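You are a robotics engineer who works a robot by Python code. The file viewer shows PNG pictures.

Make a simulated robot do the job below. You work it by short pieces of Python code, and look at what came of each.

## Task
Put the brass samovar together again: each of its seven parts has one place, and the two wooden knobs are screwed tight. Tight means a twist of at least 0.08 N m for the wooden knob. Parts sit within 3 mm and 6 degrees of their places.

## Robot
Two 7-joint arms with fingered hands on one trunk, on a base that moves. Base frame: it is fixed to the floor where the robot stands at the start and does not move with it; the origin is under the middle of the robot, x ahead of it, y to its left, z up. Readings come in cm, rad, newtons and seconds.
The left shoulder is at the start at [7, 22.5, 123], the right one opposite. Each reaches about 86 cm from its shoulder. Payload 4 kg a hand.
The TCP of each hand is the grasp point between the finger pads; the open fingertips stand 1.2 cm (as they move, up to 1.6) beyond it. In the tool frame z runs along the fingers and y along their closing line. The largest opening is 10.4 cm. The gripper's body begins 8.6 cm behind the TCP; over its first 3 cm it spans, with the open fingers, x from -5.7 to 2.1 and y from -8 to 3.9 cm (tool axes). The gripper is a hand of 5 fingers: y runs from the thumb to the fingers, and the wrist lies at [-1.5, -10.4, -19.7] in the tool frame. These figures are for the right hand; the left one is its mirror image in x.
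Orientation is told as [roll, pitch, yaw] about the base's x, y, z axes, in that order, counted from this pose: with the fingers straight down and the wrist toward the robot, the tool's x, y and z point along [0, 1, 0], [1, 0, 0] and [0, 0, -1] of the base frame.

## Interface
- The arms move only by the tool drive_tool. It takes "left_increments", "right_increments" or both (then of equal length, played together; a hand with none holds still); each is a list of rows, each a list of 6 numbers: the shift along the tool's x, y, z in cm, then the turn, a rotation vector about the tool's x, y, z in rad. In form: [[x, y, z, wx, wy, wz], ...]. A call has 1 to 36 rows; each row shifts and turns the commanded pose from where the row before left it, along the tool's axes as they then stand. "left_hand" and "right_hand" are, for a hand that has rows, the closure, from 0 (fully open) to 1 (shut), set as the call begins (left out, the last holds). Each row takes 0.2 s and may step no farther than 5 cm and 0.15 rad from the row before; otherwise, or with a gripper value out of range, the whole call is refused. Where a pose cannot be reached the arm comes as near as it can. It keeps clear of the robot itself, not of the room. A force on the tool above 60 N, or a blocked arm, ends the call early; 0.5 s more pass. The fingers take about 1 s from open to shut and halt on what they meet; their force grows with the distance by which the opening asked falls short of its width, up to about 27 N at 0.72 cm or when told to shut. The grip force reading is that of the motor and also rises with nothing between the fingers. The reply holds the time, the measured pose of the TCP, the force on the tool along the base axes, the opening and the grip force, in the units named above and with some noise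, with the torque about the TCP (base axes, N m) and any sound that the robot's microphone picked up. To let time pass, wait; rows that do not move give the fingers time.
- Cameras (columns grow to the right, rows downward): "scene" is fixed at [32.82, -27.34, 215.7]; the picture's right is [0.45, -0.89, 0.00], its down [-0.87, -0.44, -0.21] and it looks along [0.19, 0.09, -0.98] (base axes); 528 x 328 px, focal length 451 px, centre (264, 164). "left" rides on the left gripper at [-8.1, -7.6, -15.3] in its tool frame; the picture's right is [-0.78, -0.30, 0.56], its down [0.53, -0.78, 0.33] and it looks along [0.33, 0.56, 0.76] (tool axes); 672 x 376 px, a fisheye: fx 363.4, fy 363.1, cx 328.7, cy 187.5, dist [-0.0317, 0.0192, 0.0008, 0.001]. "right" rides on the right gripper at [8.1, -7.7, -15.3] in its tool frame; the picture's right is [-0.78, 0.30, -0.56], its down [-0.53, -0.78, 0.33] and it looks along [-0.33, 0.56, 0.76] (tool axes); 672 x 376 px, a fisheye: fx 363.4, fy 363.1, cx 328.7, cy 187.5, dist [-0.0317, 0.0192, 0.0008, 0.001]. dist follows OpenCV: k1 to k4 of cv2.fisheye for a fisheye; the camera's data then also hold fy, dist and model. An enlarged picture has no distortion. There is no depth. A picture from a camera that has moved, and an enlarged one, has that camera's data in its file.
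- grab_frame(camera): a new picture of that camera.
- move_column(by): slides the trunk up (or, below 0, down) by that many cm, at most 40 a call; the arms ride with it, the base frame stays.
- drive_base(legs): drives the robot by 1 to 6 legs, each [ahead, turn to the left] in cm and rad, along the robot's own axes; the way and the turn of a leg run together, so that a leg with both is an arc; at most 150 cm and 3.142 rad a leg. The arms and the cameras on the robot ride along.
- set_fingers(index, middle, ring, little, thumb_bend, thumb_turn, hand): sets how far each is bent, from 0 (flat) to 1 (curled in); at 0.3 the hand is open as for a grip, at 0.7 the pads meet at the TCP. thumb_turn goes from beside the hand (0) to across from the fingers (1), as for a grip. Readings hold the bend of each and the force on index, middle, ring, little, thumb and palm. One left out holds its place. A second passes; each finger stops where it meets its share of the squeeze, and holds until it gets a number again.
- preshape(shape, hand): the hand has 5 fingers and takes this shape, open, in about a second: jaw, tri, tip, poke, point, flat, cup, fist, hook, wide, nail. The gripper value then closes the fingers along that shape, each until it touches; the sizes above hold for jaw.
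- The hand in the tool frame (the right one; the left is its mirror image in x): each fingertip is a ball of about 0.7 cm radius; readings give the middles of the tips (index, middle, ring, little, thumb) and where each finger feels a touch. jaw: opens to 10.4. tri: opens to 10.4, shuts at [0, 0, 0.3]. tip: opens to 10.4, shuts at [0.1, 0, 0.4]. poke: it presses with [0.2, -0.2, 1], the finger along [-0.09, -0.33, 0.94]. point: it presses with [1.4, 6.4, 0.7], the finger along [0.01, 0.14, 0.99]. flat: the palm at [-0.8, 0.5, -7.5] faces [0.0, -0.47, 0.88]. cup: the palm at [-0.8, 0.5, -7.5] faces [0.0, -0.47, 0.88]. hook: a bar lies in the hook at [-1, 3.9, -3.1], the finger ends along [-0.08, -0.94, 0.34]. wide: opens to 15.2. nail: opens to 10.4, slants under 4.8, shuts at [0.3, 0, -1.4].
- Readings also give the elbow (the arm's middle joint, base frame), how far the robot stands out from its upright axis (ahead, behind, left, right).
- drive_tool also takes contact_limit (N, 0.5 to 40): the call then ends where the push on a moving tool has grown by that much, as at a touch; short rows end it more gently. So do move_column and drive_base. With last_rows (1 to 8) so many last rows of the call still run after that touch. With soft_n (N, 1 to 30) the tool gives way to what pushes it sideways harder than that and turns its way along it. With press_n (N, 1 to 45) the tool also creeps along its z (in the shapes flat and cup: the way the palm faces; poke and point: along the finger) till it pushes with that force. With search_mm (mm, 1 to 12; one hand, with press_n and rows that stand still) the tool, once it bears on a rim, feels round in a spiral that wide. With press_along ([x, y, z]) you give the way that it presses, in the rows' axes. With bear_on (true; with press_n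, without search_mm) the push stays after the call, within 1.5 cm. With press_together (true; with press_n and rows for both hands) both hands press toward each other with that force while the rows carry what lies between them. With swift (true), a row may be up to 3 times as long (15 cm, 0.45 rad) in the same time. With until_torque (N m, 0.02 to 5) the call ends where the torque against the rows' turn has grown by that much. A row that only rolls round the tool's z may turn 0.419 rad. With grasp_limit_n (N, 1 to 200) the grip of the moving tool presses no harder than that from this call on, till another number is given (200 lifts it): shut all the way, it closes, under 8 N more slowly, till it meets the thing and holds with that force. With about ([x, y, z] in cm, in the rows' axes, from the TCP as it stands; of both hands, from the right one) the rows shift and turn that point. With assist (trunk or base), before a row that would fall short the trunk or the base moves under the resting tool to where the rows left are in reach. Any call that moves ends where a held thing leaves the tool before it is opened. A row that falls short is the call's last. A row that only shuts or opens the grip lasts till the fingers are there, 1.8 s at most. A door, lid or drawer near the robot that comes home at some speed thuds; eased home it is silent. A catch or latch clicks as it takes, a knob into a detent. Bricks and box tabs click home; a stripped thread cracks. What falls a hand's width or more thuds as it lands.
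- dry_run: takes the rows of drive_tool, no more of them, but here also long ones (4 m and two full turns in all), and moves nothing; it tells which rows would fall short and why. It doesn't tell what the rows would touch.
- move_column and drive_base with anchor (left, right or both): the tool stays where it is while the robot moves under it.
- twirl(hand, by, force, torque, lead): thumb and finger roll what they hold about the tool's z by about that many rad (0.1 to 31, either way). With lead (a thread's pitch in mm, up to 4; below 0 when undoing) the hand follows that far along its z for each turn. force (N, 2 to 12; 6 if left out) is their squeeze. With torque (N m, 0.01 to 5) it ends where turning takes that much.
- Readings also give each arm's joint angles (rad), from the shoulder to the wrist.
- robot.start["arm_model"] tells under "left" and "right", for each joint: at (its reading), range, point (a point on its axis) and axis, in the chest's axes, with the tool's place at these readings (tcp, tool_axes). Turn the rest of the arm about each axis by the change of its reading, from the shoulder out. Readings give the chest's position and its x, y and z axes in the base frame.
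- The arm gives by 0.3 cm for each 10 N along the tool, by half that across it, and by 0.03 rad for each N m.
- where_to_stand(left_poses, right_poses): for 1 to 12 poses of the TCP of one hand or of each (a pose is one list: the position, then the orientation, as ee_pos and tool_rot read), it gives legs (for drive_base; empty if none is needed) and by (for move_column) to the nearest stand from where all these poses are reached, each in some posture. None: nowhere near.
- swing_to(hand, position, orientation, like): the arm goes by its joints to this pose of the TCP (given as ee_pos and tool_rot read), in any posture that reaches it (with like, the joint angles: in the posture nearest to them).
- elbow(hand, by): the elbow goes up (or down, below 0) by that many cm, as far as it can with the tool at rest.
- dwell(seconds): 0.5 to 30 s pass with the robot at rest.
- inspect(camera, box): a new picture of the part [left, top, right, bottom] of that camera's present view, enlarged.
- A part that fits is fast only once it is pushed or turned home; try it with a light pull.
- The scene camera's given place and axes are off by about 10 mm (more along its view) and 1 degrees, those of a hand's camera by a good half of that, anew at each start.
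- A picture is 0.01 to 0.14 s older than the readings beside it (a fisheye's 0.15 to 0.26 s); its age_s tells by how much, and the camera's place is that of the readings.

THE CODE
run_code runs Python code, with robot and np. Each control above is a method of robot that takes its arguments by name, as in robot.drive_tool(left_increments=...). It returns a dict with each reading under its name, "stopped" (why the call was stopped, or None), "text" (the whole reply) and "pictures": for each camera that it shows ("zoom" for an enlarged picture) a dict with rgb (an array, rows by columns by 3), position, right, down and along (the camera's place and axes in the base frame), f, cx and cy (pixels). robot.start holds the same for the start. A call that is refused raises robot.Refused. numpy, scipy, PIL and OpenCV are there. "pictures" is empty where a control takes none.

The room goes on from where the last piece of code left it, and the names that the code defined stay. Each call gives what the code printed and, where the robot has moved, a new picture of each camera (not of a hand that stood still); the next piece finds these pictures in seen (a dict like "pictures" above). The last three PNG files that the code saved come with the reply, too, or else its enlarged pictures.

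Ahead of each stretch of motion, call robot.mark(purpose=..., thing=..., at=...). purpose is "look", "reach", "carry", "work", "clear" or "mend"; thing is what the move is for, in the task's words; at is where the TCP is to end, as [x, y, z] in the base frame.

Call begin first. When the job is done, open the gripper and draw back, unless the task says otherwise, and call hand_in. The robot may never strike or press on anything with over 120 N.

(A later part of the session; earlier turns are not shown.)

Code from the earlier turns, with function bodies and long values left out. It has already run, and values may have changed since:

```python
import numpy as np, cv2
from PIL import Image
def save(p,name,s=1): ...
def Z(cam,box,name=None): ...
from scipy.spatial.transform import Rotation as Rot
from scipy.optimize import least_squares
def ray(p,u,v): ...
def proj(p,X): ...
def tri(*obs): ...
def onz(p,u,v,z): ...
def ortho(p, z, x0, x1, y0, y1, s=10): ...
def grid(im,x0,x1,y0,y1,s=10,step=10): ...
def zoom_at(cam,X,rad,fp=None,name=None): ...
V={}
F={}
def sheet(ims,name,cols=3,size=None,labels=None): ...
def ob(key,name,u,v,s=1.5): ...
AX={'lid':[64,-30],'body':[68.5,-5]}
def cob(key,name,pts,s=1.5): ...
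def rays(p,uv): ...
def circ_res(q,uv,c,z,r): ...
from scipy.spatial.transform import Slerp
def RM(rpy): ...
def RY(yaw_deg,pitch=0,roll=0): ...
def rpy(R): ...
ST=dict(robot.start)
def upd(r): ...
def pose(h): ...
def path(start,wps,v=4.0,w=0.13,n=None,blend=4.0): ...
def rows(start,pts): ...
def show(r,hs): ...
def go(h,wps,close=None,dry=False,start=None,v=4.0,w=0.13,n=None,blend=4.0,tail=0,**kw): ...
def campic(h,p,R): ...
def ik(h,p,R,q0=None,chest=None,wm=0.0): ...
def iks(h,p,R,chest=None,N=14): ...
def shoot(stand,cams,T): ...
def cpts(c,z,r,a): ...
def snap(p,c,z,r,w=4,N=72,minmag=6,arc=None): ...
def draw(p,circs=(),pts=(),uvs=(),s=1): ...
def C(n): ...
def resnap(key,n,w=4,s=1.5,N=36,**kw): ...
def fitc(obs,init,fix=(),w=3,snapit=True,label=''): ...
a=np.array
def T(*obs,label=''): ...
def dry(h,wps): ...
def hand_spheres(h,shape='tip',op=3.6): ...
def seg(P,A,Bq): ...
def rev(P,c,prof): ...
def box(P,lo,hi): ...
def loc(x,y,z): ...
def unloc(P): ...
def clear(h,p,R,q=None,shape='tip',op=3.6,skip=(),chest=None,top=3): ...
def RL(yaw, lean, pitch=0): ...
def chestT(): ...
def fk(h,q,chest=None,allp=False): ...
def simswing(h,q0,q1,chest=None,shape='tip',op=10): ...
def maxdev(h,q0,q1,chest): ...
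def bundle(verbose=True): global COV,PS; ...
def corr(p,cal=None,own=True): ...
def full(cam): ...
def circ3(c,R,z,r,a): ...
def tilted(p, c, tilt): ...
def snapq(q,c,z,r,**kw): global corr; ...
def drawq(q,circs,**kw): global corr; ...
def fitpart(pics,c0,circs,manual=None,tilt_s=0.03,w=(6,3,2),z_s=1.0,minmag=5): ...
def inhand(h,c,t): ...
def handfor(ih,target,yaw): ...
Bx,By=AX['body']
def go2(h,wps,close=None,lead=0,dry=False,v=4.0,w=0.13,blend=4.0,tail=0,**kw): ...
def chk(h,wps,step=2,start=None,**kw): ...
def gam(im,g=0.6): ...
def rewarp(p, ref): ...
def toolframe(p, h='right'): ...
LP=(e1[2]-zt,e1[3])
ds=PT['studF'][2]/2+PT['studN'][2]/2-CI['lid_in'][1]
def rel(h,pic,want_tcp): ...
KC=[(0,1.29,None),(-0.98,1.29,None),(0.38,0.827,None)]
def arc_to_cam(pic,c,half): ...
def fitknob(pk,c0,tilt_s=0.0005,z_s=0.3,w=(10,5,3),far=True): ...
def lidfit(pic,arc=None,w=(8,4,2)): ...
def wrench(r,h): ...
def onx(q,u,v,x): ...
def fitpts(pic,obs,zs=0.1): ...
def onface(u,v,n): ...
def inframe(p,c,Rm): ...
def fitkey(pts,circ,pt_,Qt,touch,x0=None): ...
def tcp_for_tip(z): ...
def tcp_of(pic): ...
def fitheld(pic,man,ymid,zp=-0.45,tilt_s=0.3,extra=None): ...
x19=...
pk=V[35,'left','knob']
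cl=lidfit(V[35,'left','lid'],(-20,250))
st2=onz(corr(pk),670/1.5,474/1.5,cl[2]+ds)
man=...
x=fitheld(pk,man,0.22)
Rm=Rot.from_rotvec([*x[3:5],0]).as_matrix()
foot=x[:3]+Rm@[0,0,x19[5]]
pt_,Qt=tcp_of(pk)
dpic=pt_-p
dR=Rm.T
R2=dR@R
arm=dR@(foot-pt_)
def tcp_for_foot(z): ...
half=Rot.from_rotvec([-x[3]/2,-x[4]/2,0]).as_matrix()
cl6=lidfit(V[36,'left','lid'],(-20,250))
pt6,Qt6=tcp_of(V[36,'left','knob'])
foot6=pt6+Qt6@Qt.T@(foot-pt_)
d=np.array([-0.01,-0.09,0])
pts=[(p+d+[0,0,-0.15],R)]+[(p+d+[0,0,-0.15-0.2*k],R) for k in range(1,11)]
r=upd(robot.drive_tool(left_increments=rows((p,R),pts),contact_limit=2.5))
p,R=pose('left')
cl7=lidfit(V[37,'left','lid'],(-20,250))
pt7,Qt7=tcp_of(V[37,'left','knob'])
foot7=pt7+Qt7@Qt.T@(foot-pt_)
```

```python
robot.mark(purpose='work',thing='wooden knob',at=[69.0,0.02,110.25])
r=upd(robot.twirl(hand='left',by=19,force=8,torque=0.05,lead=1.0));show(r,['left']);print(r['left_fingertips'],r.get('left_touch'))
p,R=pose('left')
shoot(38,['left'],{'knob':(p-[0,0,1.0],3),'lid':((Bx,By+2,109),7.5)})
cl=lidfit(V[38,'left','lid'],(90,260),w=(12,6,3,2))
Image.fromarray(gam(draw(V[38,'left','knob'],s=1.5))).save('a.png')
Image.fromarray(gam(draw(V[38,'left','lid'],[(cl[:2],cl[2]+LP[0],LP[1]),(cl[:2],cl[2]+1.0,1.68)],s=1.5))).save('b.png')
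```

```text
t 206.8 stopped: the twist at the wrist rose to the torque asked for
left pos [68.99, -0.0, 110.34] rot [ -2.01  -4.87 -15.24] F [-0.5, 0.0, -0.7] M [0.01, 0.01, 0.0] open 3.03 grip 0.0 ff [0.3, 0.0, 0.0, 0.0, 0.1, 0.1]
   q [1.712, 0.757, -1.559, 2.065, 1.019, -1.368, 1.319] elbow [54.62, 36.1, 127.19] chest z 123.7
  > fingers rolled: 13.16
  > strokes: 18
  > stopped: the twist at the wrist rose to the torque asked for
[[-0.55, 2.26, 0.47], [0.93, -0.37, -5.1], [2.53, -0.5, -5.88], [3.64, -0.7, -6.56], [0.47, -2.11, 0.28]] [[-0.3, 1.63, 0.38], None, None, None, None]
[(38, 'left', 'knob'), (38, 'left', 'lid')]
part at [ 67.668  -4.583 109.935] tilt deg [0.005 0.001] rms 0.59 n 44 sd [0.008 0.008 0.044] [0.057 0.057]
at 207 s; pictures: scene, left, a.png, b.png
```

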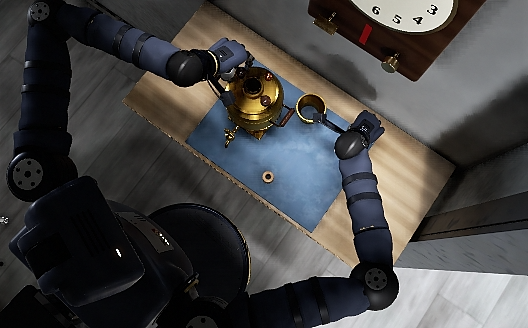

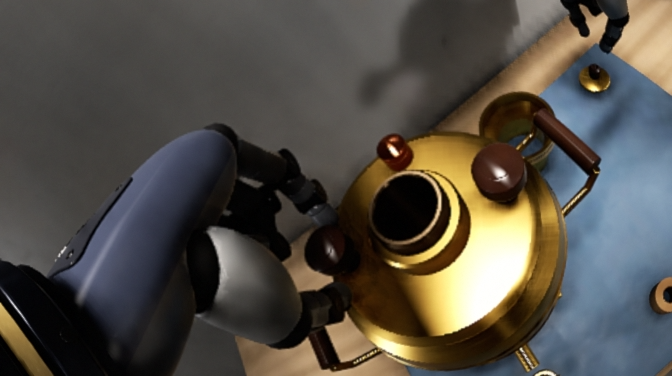

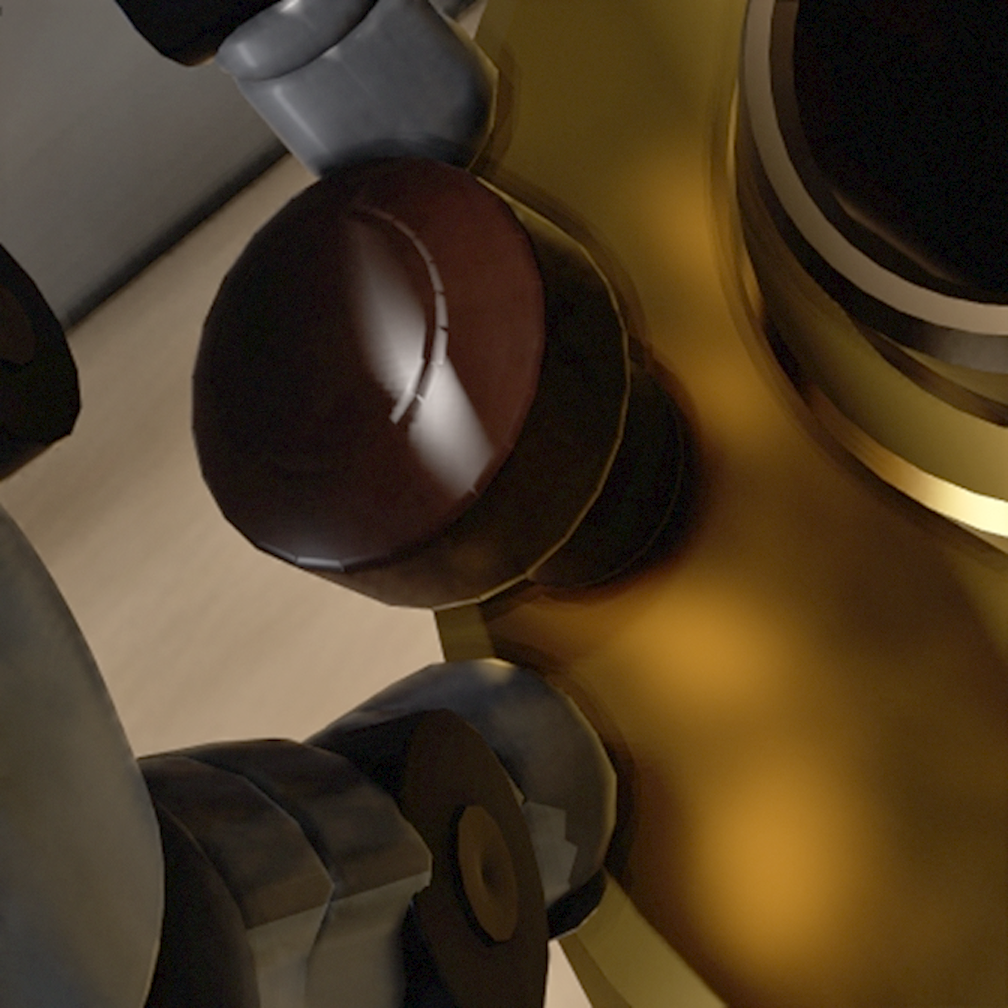

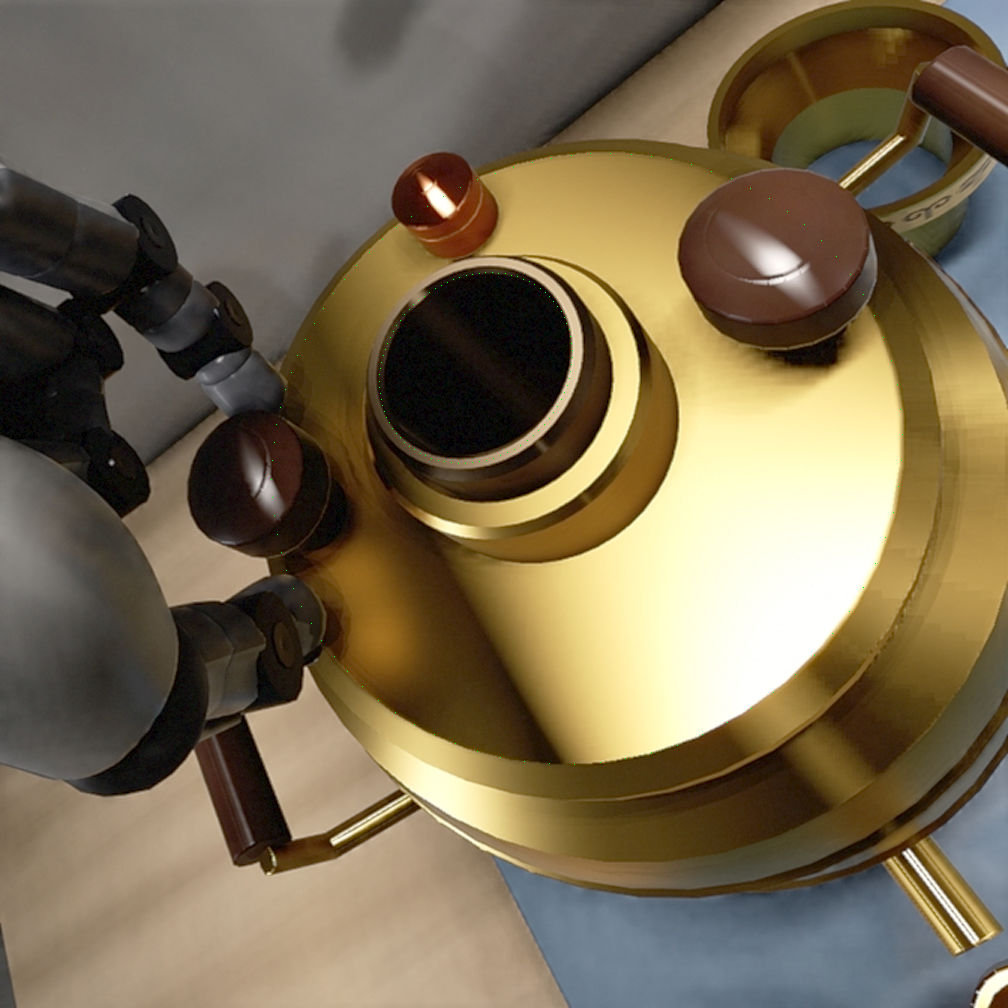

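```python
pk=V[38,'left','knob'];pl=V[38,'left','lid']
def knob_on_lid(pic,cl,top,low,az0):
    q=corr(pic)
    def f(x):
        c=cl[:2]+4.79*np.array([np.cos(x[0]),np.sin(x[0])])
        return np.concatenate([circ_res(q,np.array(top,float),c,x[1],1.29),circ_res(q,np.array(low,float),c,x[1]-0.98,1.29)])
    r=least_squares(f,[np.radians(az0),110.6]);x=r.x
    print('azimuth %.1f top edge above plate %.3f rms %.2f'%(np.degrees(x[0]),x[1]-cl[2]-LP[0],np.sqrt((r.fun**2).mean())))
    return np.array([*(cl[:2]+4.79*np.array([np.cos(x[0]),np.sin(x[0])])),x[1]]),np.degrees(x[0])
kc2,az2=knob_on_lid(pk,cl,a([(192,410),(235,262),(405,156),(510,205),(545,320),(480,490),(342,570),(230,525)])/1.5,a([(628,370),(600,490),(525,577),(437,609),(605,275)])/1.5,70)
kc1,az1=knob_on_lid(pl,cl,a([(679,255),(780,168),(872,235),(770,323),(710,200),(835,295)])/1.5,a([(785,348),(850,320),(730,338)])/1.5,-110)
pt_,Qt=tcp_of(pk);p,R=pose('left');dpic=pt_-p
RT=RY(az2-90);g=kc2+[0,0,-0.1]-RT@[0,0.1,0]-dpic;print(p,g,az2-90)
robot.mark(purpose='work',thing='wooden knob',at=g.tolist())
rw=rows((p,R),[((p+g)/2,Slerp([0,1],Rot.from_matrix([R,RT]))(0.5).as_matrix()),(g,RT)])+[[0]*6]*5
r=upd(robot.drive_tool(left_increments=rw,left_hand=1.0,grasp_limit_n=15));show(r,['left']);print(r['left_fingertips'],r.get('left_touch'),r.get('left_mean force'))
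```

```text
azimuth 68.0 top edge above plate 2.740 rms 0.97
azimuth -111.8 top edge above plate 2.592 rms 1.41
[ 68.99  -0.   110.34] [ 69.467  -0.088 110.39 ] -21.9736098858465
t 208.4 stopped: None
left pos [69.48, -0.1, 110.31] rot [  0.    -0.34 -21.89] F [0.3, -0.5, 0.5] M [0.01, -0.04, 0.03] open 2.54 grip 15.2 ff [11.8, 0.1, 0.1, 0.0, 11.4, 0.0]
   q [1.721, 0.74, -1.548, 1.977, 1.143, -1.333, 1.121] elbow [54.2, 35.76, 127.43] chest z 123.7
  > left joints allow a turn about the tool's z of: [3.491, -2.618]
[[-0.15, 2.1, 0.28], [0.87, -0.43, -5.67], [2.46, -0.66, -6.2], [3.64, -0.62, -6.94], [-0.09, -1.41, 0.18]] [[-0.24, 1.7, 0.32], None, None, None, [-0.08, -0.92, 0.23]] [-0.27, -0.09, 0.05]
at 208 s; pictures: scene, left
```

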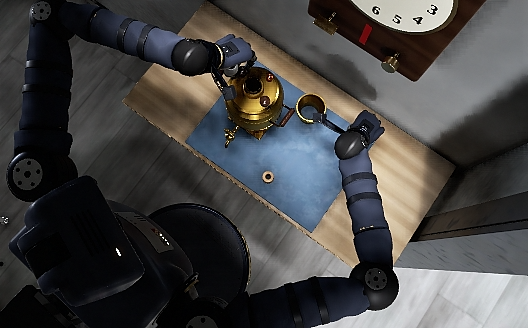

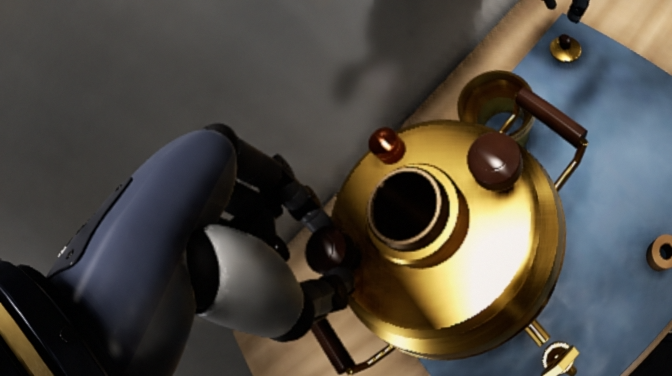

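```python
r=upd(robot.drive_tool(left_increments=[[0,0,0,0,0,0.04]]*15,about=[-0.16,0.39,0],until_torque=0.11));show(r,['left']);print(r['left_fingertips'],r.get('left_touch'))
r=upd(robot.dwell(seconds=0.5));show(r,['left']);print(r.get('left_mean force'))
p,R=pose('left')
shoot(39,['left'],{'knob':(p-[0,0,1.0],3),'lid':((Bx,By+2,109),7.5)})
cl=lidfit(V[39,'left','lid'],(90,260),w=(12,6,3,2))
Image.fromarray(gam(draw(V[39,'left','knob'],s=1.5))).save('a.png')
Image.fromarray(gam(draw(V[39,'left','lid'],[(cl[:2],cl[2]+LP[0],LP[1]),(cl[:2],cl[2]+1.0,1.68)],s=1.5))).save('b.png')
```

```text
t 211.5 stopped: stopped in row 12 (left hand): the torque grew by the amount asked; the commanded pose is now the measured one
left pos [69.73, 0.01, 110.36] rot [  0.06  -0.63 -45.55] F [1.1, -0.8, 1.9] M [-0.01, -0.01, 0.08] open 2.42 grip 15.0 ff [13.0, 0.0, 0.0, 0.0, 12.3, 0.0]
   q [1.665, 0.82, -1.506, 1.916, 1.333, -1.11, 0.578] elbow [53.77, 37.8, 126.56] chest z 124.15
  > left joints allow a turn about the tool's z of: [3.142, -2.967]
  > stopped in row 12 (left hand): the torque grew by the amount asked; the commanded pose is now the measured one
[[-0.13, 2.19, 0.38], [0.91, -0.36, -5.94], [2.53, -0.5, -6.51], [3.64, -0.59, -7.02], [-0.13, -1.33, 0.17]] [[-0.02, 1.76, 0.48], None, None, None, [-0.04, -0.79, 0.23]]
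t 212.0 stopped: None
left pos [69.75, -0.02, 110.36] rot [  0.17  -0.52 -45.55] F [0.0, -0.5, 1.1] M [-0.02, -0.05, 0.13] open 2.42 grip 14.3 ff [13.0, 0.1, 0.1, 0.0, 12.2, 0.1]
   q [1.665, 0.82, -1.506, 1.916, 1.333, -1.11, 0.578] elbow [53.77, 37.8, 126.56] chest z 124.15
[0.87, -0.76, 0.96]
[(39, 'left', 'knob'), (39, 'left', 'lid')]
part at [ 67.479  -4.653 109.882] tilt deg [-0.004 -0.003] rms 0.37 n 47 sd [0.006 0.008 0.034] [0.057 0.057]
at 212 s; pictures: scene, left, a.png, b.png
```

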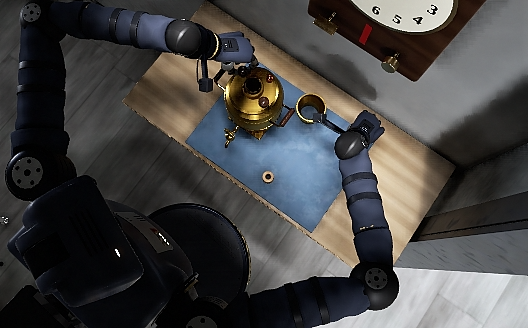

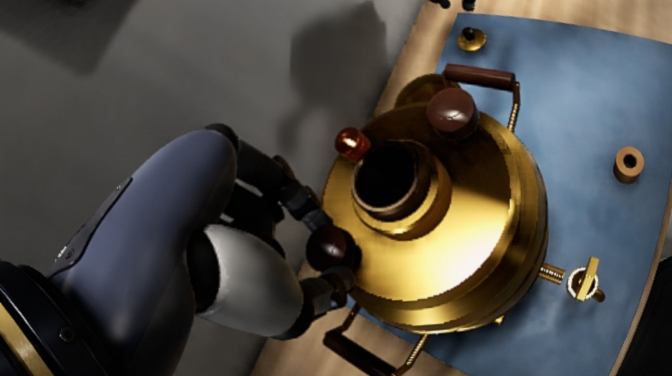

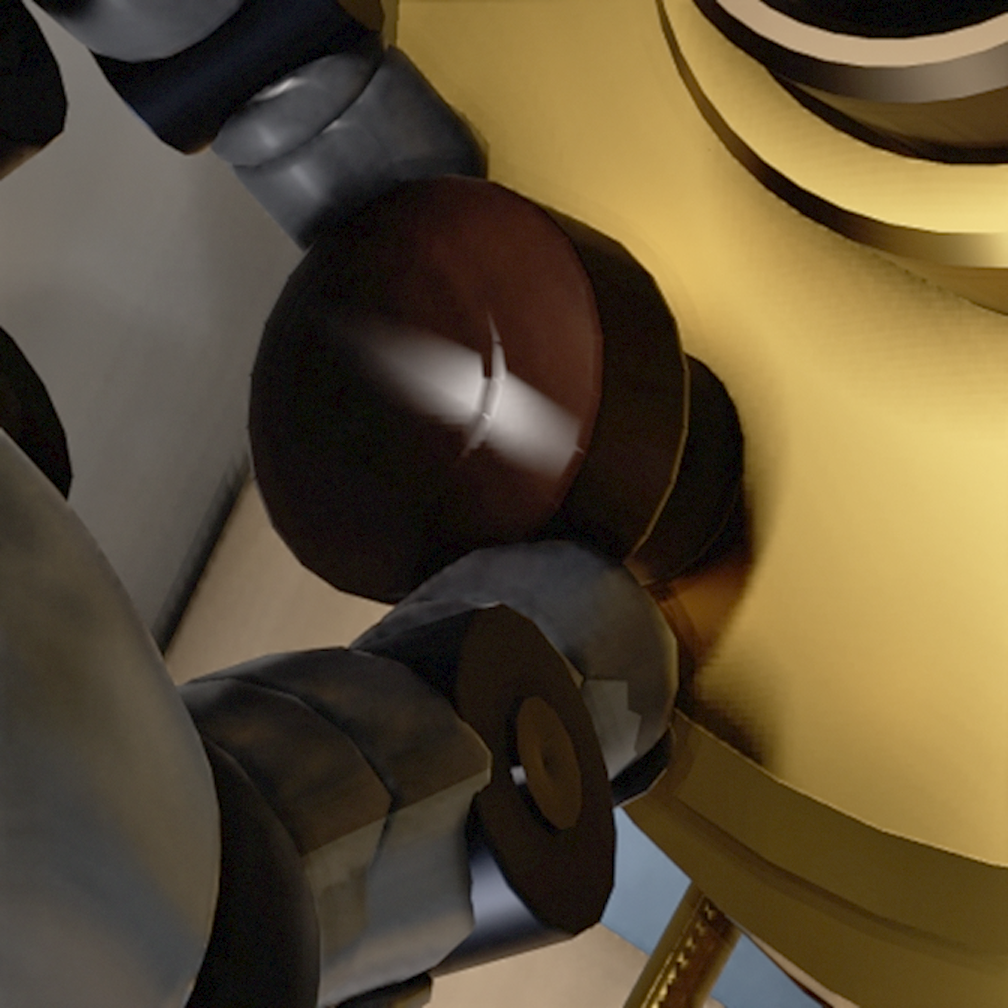

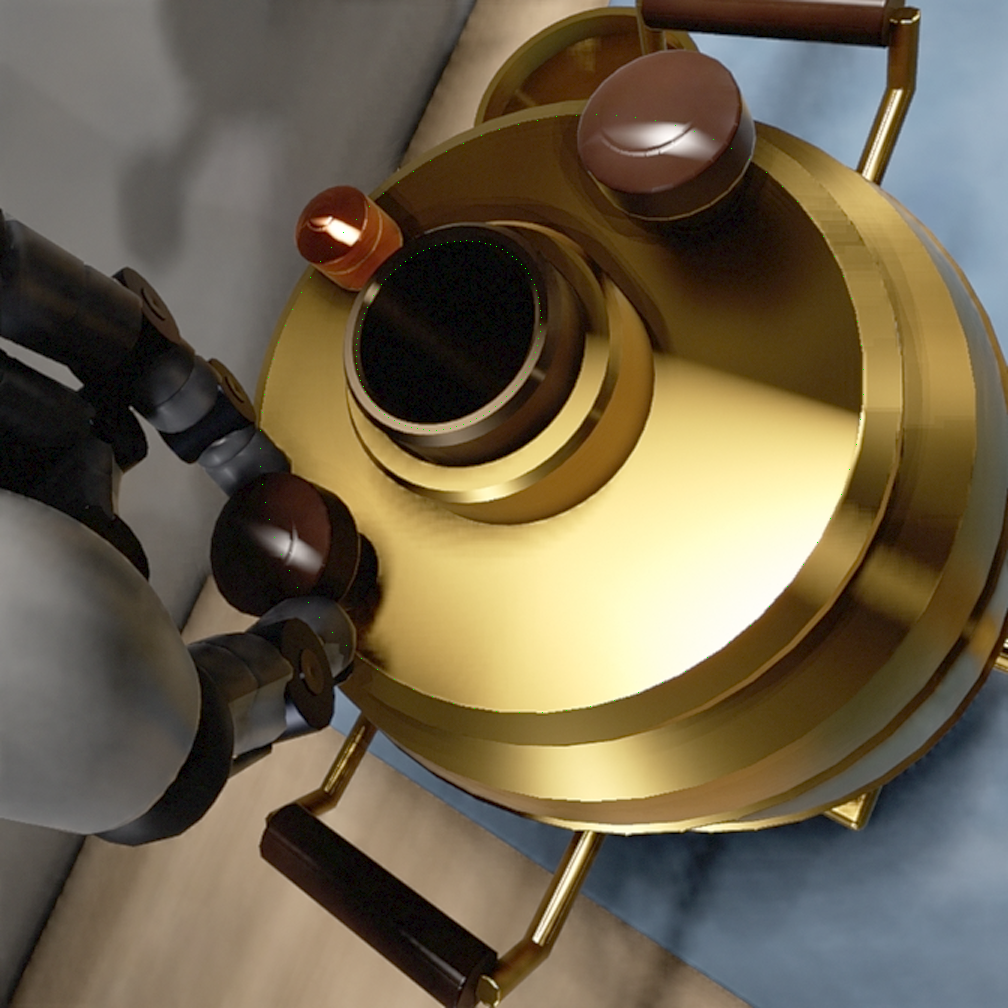

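```python
print(list(robot.grab_frame(camera='left').keys()))
r=upd(robot.drive_tool(left_increments=[[0,0,0,0,0,0.035]]*4+[[0]*6]*2,about=[-0.08,0.47,0]));show(r,['left']);print(r['left_fingertips'],r.get('left_touch'),r.get('left_mean force'))
M=[r['left_moment']]
r=upd(robot.dwell(seconds=0.5));M.append(r['left_moment']);print(M,r.get('left_mean force'))
p,R=pose('left')
shoot(40,['left'],{'knob':(p-[0,0,1.0],3),'lid':((Bx,By+2,109),7.5)})
cl=lidfit(V[40,'left','lid'],(90,260),w=(12,6,3,2))
Image.fromarray(gam(draw(V[40,'left','knob'],s=1.5))).save('a.png')
Image.fromarray(gam(draw(V[40,'left','lid'],[(cl[:2],cl[2]+LP[0],LP[1]),(cl[:2],cl[2]+1.0,1.68)],s=1.5))).save('b.png')
```

```text
['stopped', 'text', 'taken', 'pictures']
t 213.3 stopped: None
left pos [69.97, 0.04, 110.28] rot [  0.34  -0.57 -53.51] F [1.9, -1.2, 0.4] M [-0.01, -0.03, 0.17] open 2.42 grip 15.7 ff [13.6, 0.0, 0.0, 0.0, 11.9, 0.0]
   q [1.644, 0.829, -1.484, 1.876, 1.431, -1.072, 0.374] elbow [53.33, 38.12, 126.12] chest z 124.15
  > left joints allow a turn about the tool's z of: [2.967, -3.142]
[[-0.13, 2.19, 0.38], [0.91, -0.36, -5.94], [2.53, -0.5, -6.51], [3.64, -0.59, -7.02], [-0.03, -1.32, 0.2]] [[-0.08, 1.81, 0.4], None, None, None, [-0.02, -0.67, 0.17]] [1.04, -1.12, 1.1]
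[[-0.01, -0.03, 0.17], [-0.04, 0.01, 0.14]] [1.49, -0.82, 0.44]
[(40, 'left', 'knob'), (40, 'left', 'lid')]
part at [ 67.605  -4.673 109.805] tilt deg [-0.001 -0.002] rms 0.22 n 44 sd [0.007 0.01  0.04 ] [0.057 0.057]
at 214 s; pictures: scene, left, a.png, b.png
```

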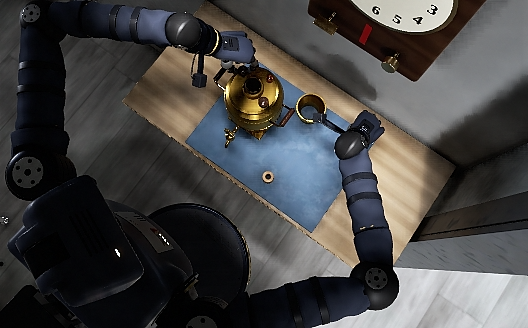

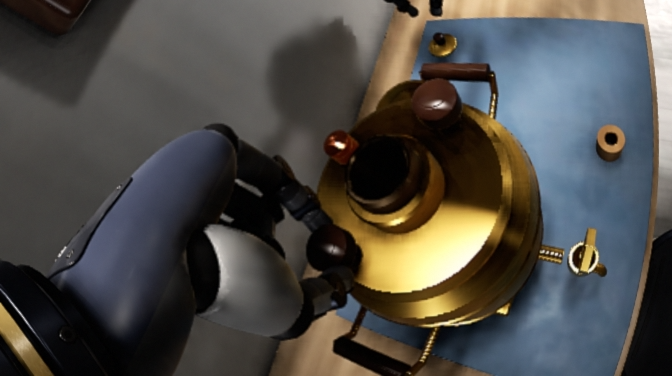

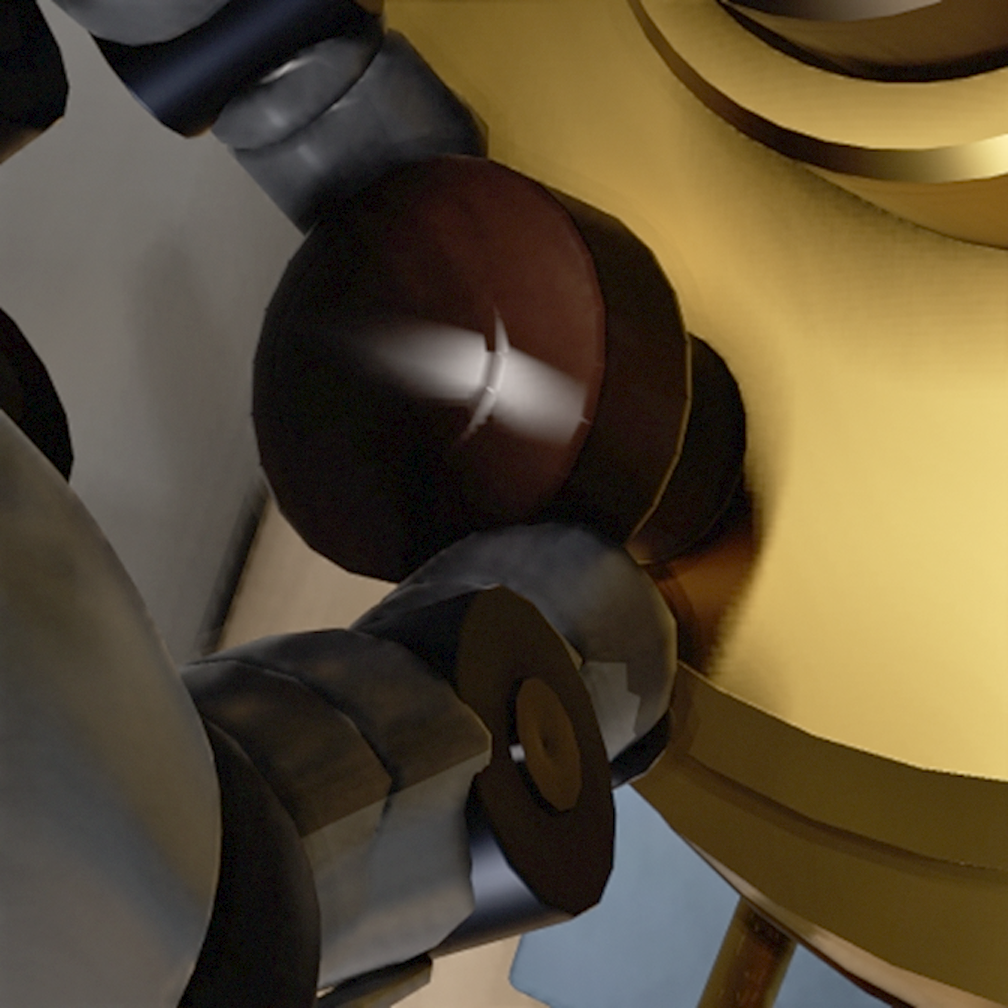

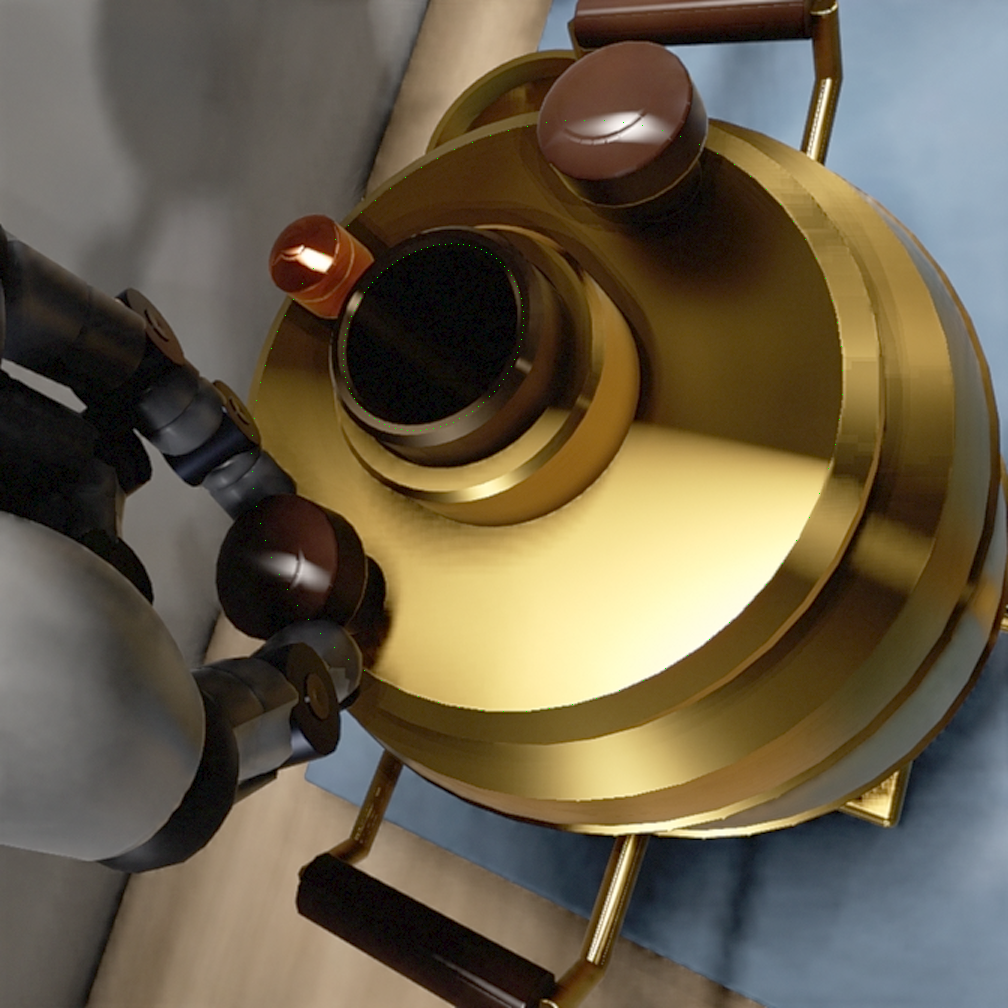

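```python
pk=V[40,'left','knob'];pl=V[40,'left','lid']
kc2,az2=knob_on_lid(pk,cl,a([(252,400),(290,265),(460,155),(565,215),(605,340),(580,445),(395,582),(290,525)])/1.5,a([(692,370),(670,480),(636,538),(665,275)])/1.5,62)
kc1,az1=knob_on_lid(pl,cl,a([(538,130),(640,41),(693,95),(595,179),(575,65),(668,145)])/1.5,a([(620,207),(690,165),(707,125)])/1.5,-118)
pt_,Qt=tcp_of(pk);p,R=pose('left');dpic=pt_-p
ihk=Qt.T@(kc2-pt_);print(ihk)
a0=(az2+az1+180)/2;a1=83.1;y0=np.degrees(rpy(R)[2]);pts=[]
for s in [0.08,0.22,0.4,0.58,0.76,0.9,1.0]:
    an=np.radians(a0+s*(a1-a0));Rk=RY(y0+s*(-20-y0))
    k_=np.array([*(cl[:2]+4.79*np.array([np.cos(an),np.sin(an)])),kc2[2]])
    pts.append((k_-Rk@(ihk+[0,0.05,0])-dpic,Rk))
print(a0,[x[0].round(2) for x in pts])
robot.mark(purpose='work',thing='lid',at=pts[-1][0].tolist())
r=upd(robot.drive_tool(left_increments=[[0]*6]*2+rows((p,R),pts),left_hand=0.68,contact_limit=5));show(r,['left']);print(r['left_fingertips'],r.get('left_touch'))
p,R=pose('left')
shoot(41,['left'],{'knob':(p-[0,0,1.0],3),'lid':((Bx,By+2,109),7.5)})
cl=lidfit(V[41,'left','lid'],(110,260),w=(12,6,3,2))
ks=[(cl[:2]+4.79*np.array([np.cos(np.radians(t)),np.sin(np.radians(t))]),cl[2]+LP[0]+2.62,1.29) for t in (83.1,263.1)]
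Image.fromarray(gam(draw(V[41,'left','lid'],[(cl[:2],cl[2]+LP[0],LP[1]),(cl[:2],cl[2]+1.0,1.68)]+ks,s=1.5))).save('b.png')
```

```text
azimuth 60.8 top edge above plate 2.649 rms 1.26
azimuth -120.1 top edge above plate 2.715 rms 0.70
[-0.061  0.564 -0.085]
60.357425104071865 [array([ 69.81,   0.12, 110.29]), array([ 69.53,   0.21, 110.29]), array([ 69.17,   0.3 , 110.29]), array([ 68.8 ,   0.36, 110.29]), array([ 68.43,   0.39, 110.29]), array([ 68.14,   0.4 , 110.29]), array([ 67.94,   0.39, 110.29])]
t 216.9 stopped: None
left pos [67.66, 0.66, 110.39] rot [  0.11   0.11 -20.34] F [1.0, -0.2, -0.2] M [0.0, 0.0, 0.0] open 3.45 grip 0.0 ff [1.0, 0.0, 0.0, 0.0, 0.0, 0.0]
   q [1.73, 0.761, -1.552, 2.046, 1.141, -1.372, 1.183] elbow [54.13, 36.33, 127.9] chest z 123.89
  > left joints allow a turn about the tool's z of: [3.665, -2.443]
[[-0.05, 2.28, 0.51], [0.87, -0.39, -4.89], [2.46, -0.73, -5.72], [3.61, -0.75, -6.3], [-0.06, -2.39, 0.18]] [[-0.17, 1.7, 0.39], None, None, None, None]
[(41, 'left', 'knob'), (41, 'left', 'lid')]
part at [ 67.574  -4.758 109.83 ] tilt deg [0.015 0.003] rms 0.59 n 51 sd [0.007 0.006 0.04 ] [0.06  0.057]
at 217 s; pictures: scene, left, b.png
```

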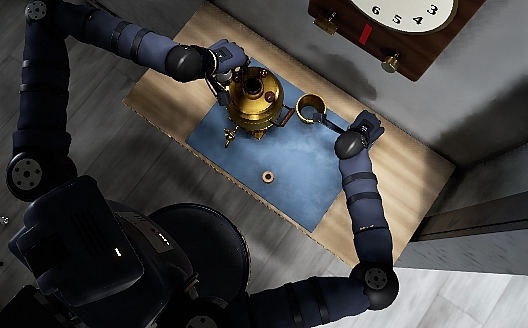

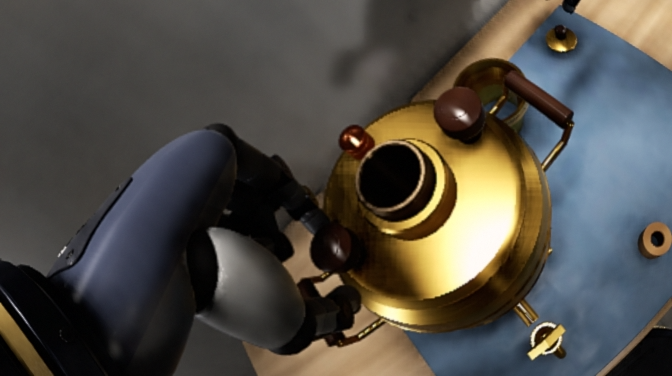

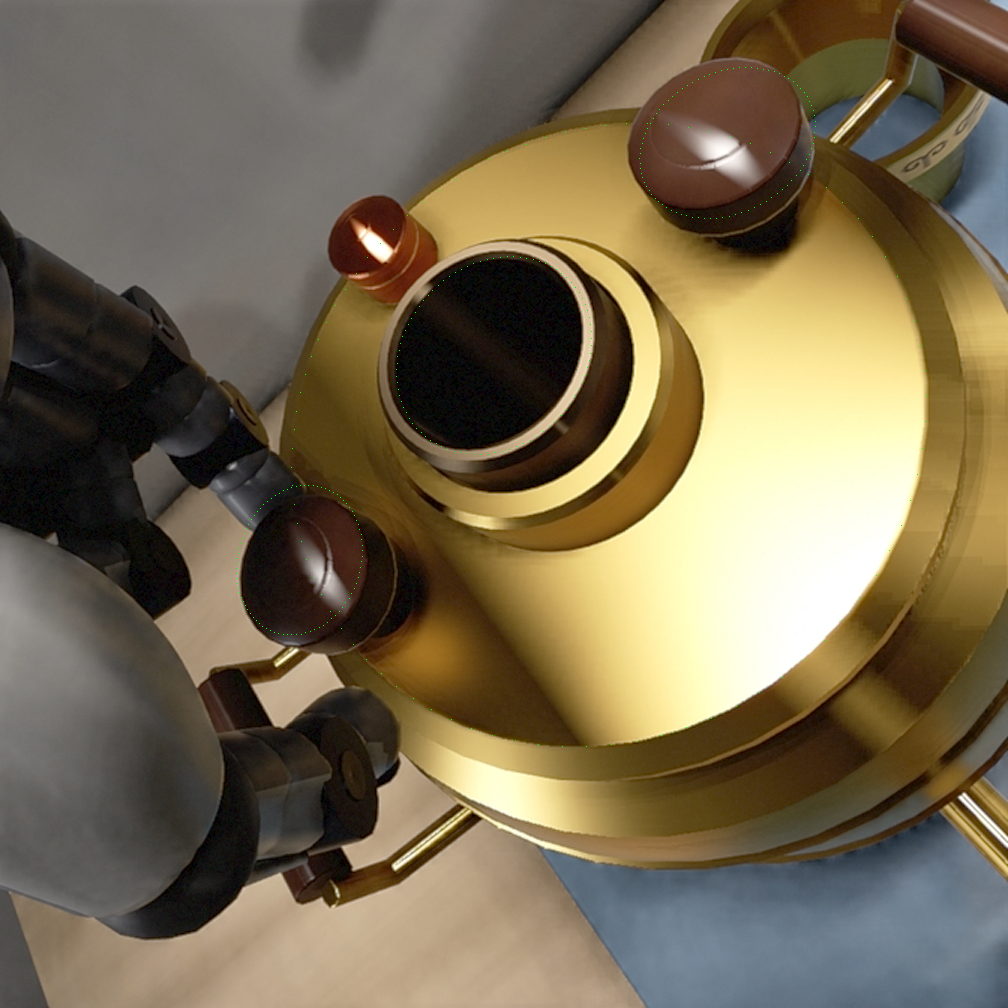

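```python
p,R=pose('left')
for P_,y_,p_ in [((64,22,118),-75,0),((64,22,118),-85,-10),((62,22,116),-70,-15),((62,22,120),-75,0)]:
    q=campic('left',np.array(P_,float),RY(y_,p_));print(P_,y_,p_,proj(q,np.array([(67.7,-4.7,110),(67.7,-4.7,117),(56.5,-3.3,100),(67.7,-4.7,95)])).round().tolist())
wps=[(p+[0.25,-0.1,4.5],R),((65,12,118),RY(-45,-5)),((62,22,118),RY(-72,-12))]
go2('left',wps,dry=True,blend=2.5);chk('left',wps,op=5,skip=('table',),blend=2.5)
robot.mark(purpose='clear',thing='wooden knob',at=[62,22,118])
r=go2('left',wps,close=0.52,lead=1,blend=2.5,tail=1)
shoot(42,['left','scene'],{'lidtop':((Bx,By,109.5),7)})
save(V[42,'scene','lidtop'],'b.png',2);Image.fromarray(gam(draw(V[42,'left','lidtop'],s=1.5),0.7)).save('a.png')
```

```text
(64, 22, 118) -75 0 [[320.0, 40.0], [280.0, 1.0], [445.0, 58.0], [380.0, 104.0]]
(64, 22, 118) -85 -10 [[315.0, 93.0], [275.0, 56.0], [434.0, 101.0], [379.0, 157.0]]
(62, 22, 116) -70 -15 [[351.0, 71.0], [313.0, 28.0], [475.0, 101.0], [413.0, 146.0]]
(62, 22, 120) -75 0 [[315.0, 57.0], [277.0, 22.0], [435.0, 74.0], [374.0, 116.0]]
11 rows: every row is in reach
   [ 67.7   0.6 111.6] [(2.0, 'chimney', 'finger'), (2.3, 'body', 'finger')]
   [ 67.3   3.  115.5] [(5.4, 'chimney', 'finger'), (6.3, 'body', 'finger')]
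   [ 65.7   9.2 117.2] [(10.0, 'body', 'finger'), (10.5, 'hL', 'finger')]
   [ 64.2  14.7 118. ] [(12.8, 'hL', 'finger'), (14.0, 'body', 'finger')]
   [ 62.7  19.6 118. ] [(15.5, 'hL', 'finger'), (17.8, 'body', 'finger')]
   [ 62.  22. 118.] [(17.3, 'hL', 'finger'), (20.0, 'body', 'finger')]
t 220.1 stopped: None
left pos [62.02, 21.62, 117.79] rot [  0.06 -12.09 -72.19] F [-0.1, -0.1, -0.3] M [-0.02, -0.01, -0.01] open 4.98 grip 0.0 ff [0.0, 0.0, 0.0, 0.0, 0.1, 0.0]
   q [1.621, 1.553, -1.272, 1.981, 2.197, -1.173, -0.621] elbow [34.6, 52.51, 125.0] chest z 124.32
  > left joints allow a turn about the tool's z of: [2.618, -3.491]
[(42, 'left', 'lidtop'), (42, 'scene', 'lidtop')]
at 220 s; pictures: scene, left, b.png, a.png
```

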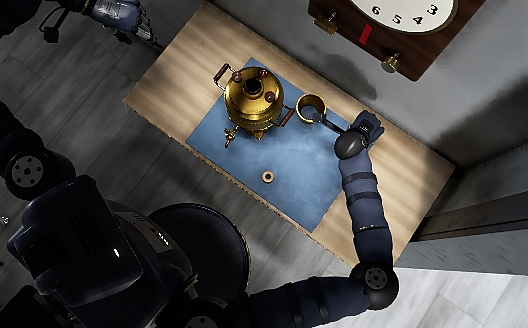

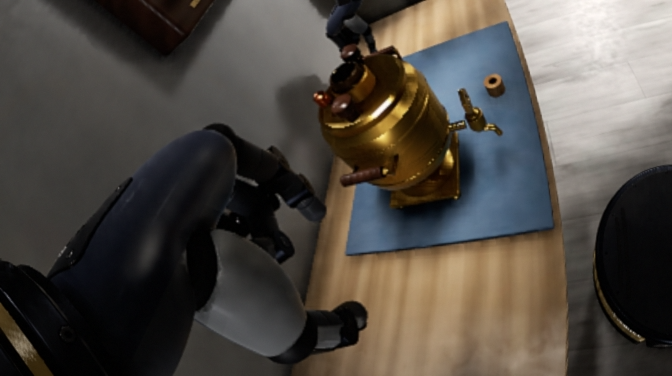

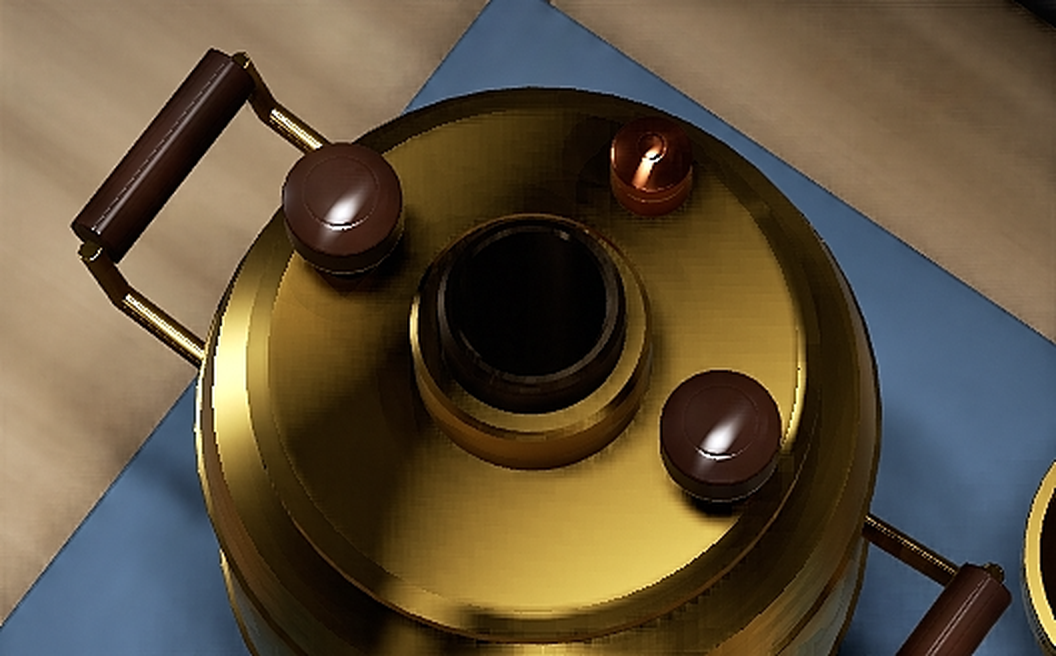

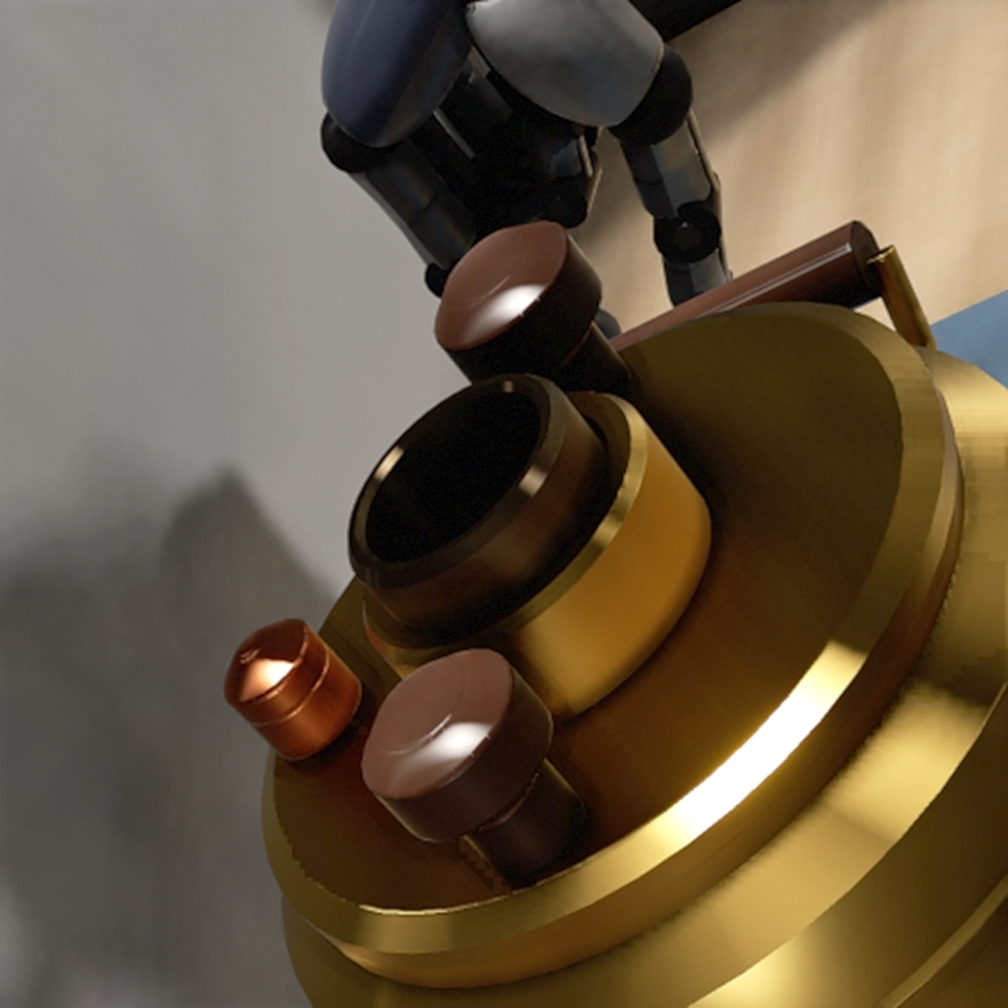

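```python
import inspect as _i
shoot(43,['right','scene'],{'cap':([74.55,-32.56,89.5],4),'crown':([75.6,-18.5,91],7)})
ims=[]
pc=V[43,'right','cap']
c,t=fitpart([pc],[74.55,-32.56,88.24],[(0,2.085,None)],tilt_s=0.001,z_s=0.1)
print(tcp_of(pc)[0],pose('right')[0])
ims=[draw(pc,[(c[:2],c[2],2.085),(c[:2],90.15,.8)],[[c[0],c[1],90.4]]),gam(F[43,'right']['rgb']) if False else F[43,'right']['rgb']]
if (43,'right','crown') in V: ims.append(draw(V[43,'right','crown'],[(AX['crown'],93.75,3.84)]))
ims.append(draw(V[43,'scene','crown'],[(AX['crown'],93.75,3.84)]))
sheet(ims,'a.png',2)
```

```text
[(43, 'right', 'cap'), (43, 'right', 'crown'), (43, 'scene', 'cap'), (43, 'scene', 'crown')]
part at [ 74.665 -32.55   88.144] tilt deg [ 0.012 -0.003] rms 0.77 n 30 sd [0.01  0.021 0.045] [0.059 0.057]
[ 74.473 -32.401  95.861] [ 74.46 -32.57  95.61]
at 220 s; pictures: a.png
```

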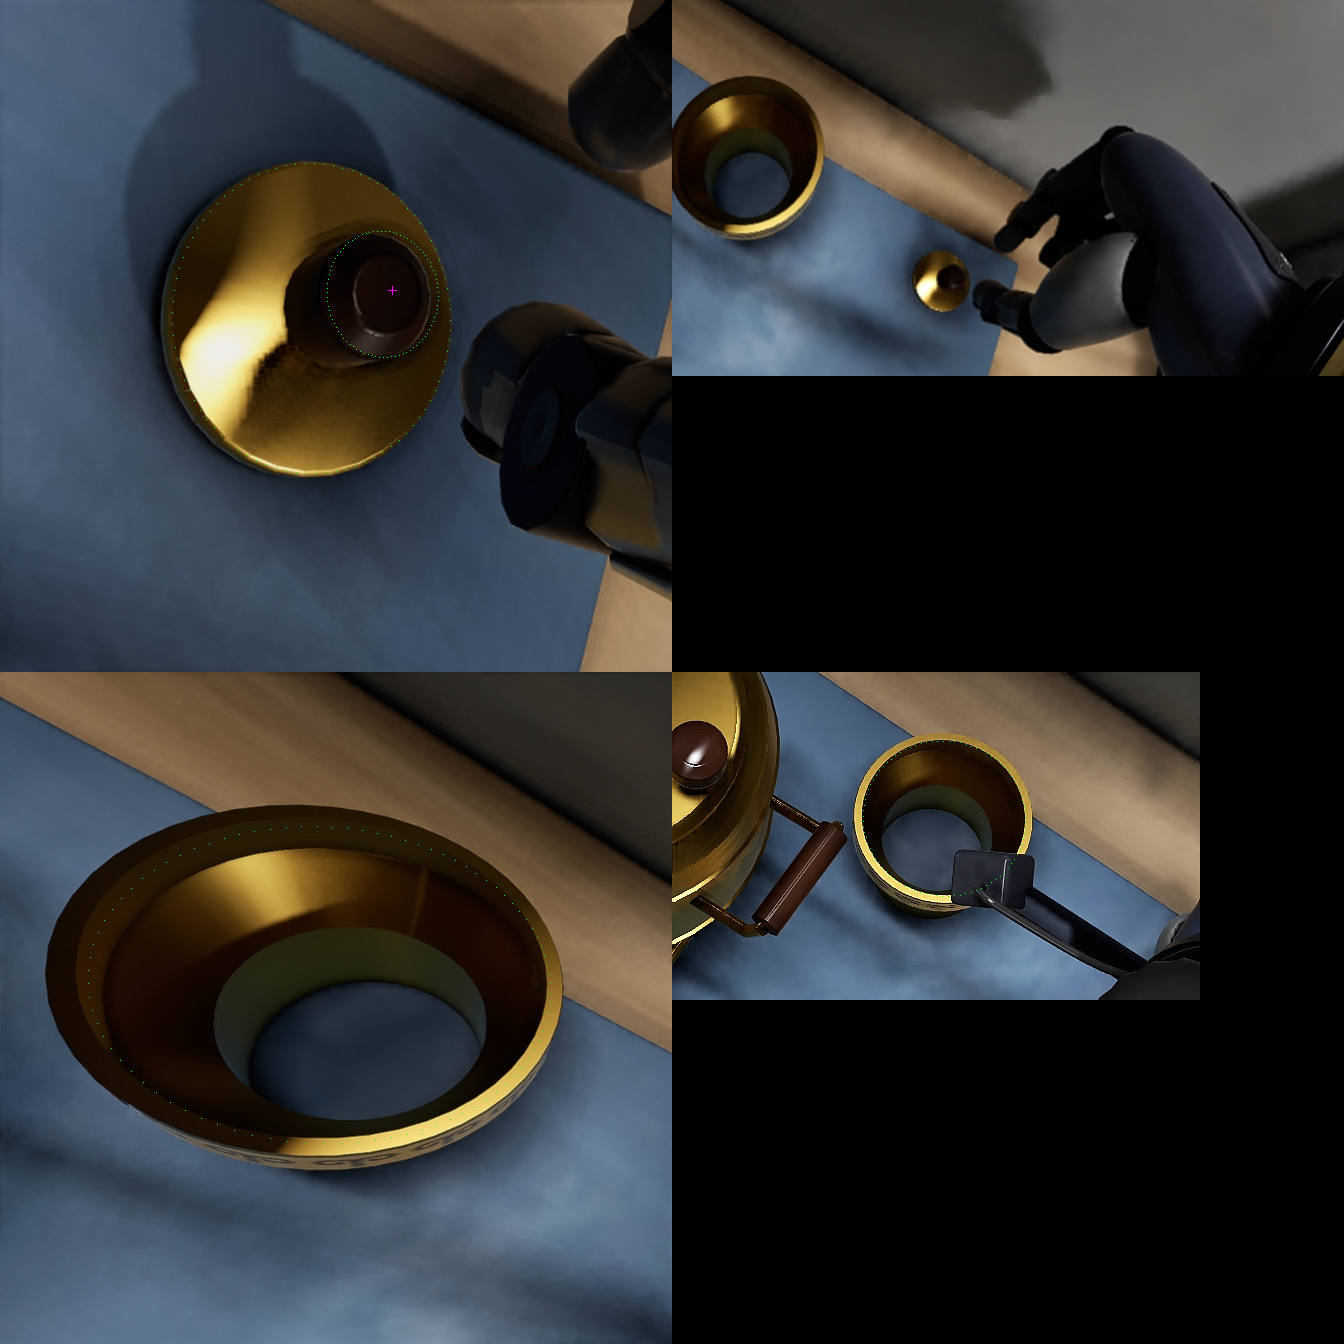

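```python
pc=V[43,'right','cap']
im=cv2.resize(gam(pc['rgb']) if True else pc['rgb'],None,fx=2,fy=2,interpolation=cv2.INTER_CUBIC)
Image.fromarray(im[250:1050,250:1050]).save('a.png')
print(ST['right_fingertips'] if 'right_fingertips' in ST else [k for k in ST if k.startswith('right')])
```

```text
[[0.12, 1.62, 0.51], [-0.79, -0.44, -4.78], [-2.53, -0.71, -5.66], [-3.64, -0.79, -6.18], [0.06, -1.56, 0.39]]
at 220 s; pictures: a.png
```

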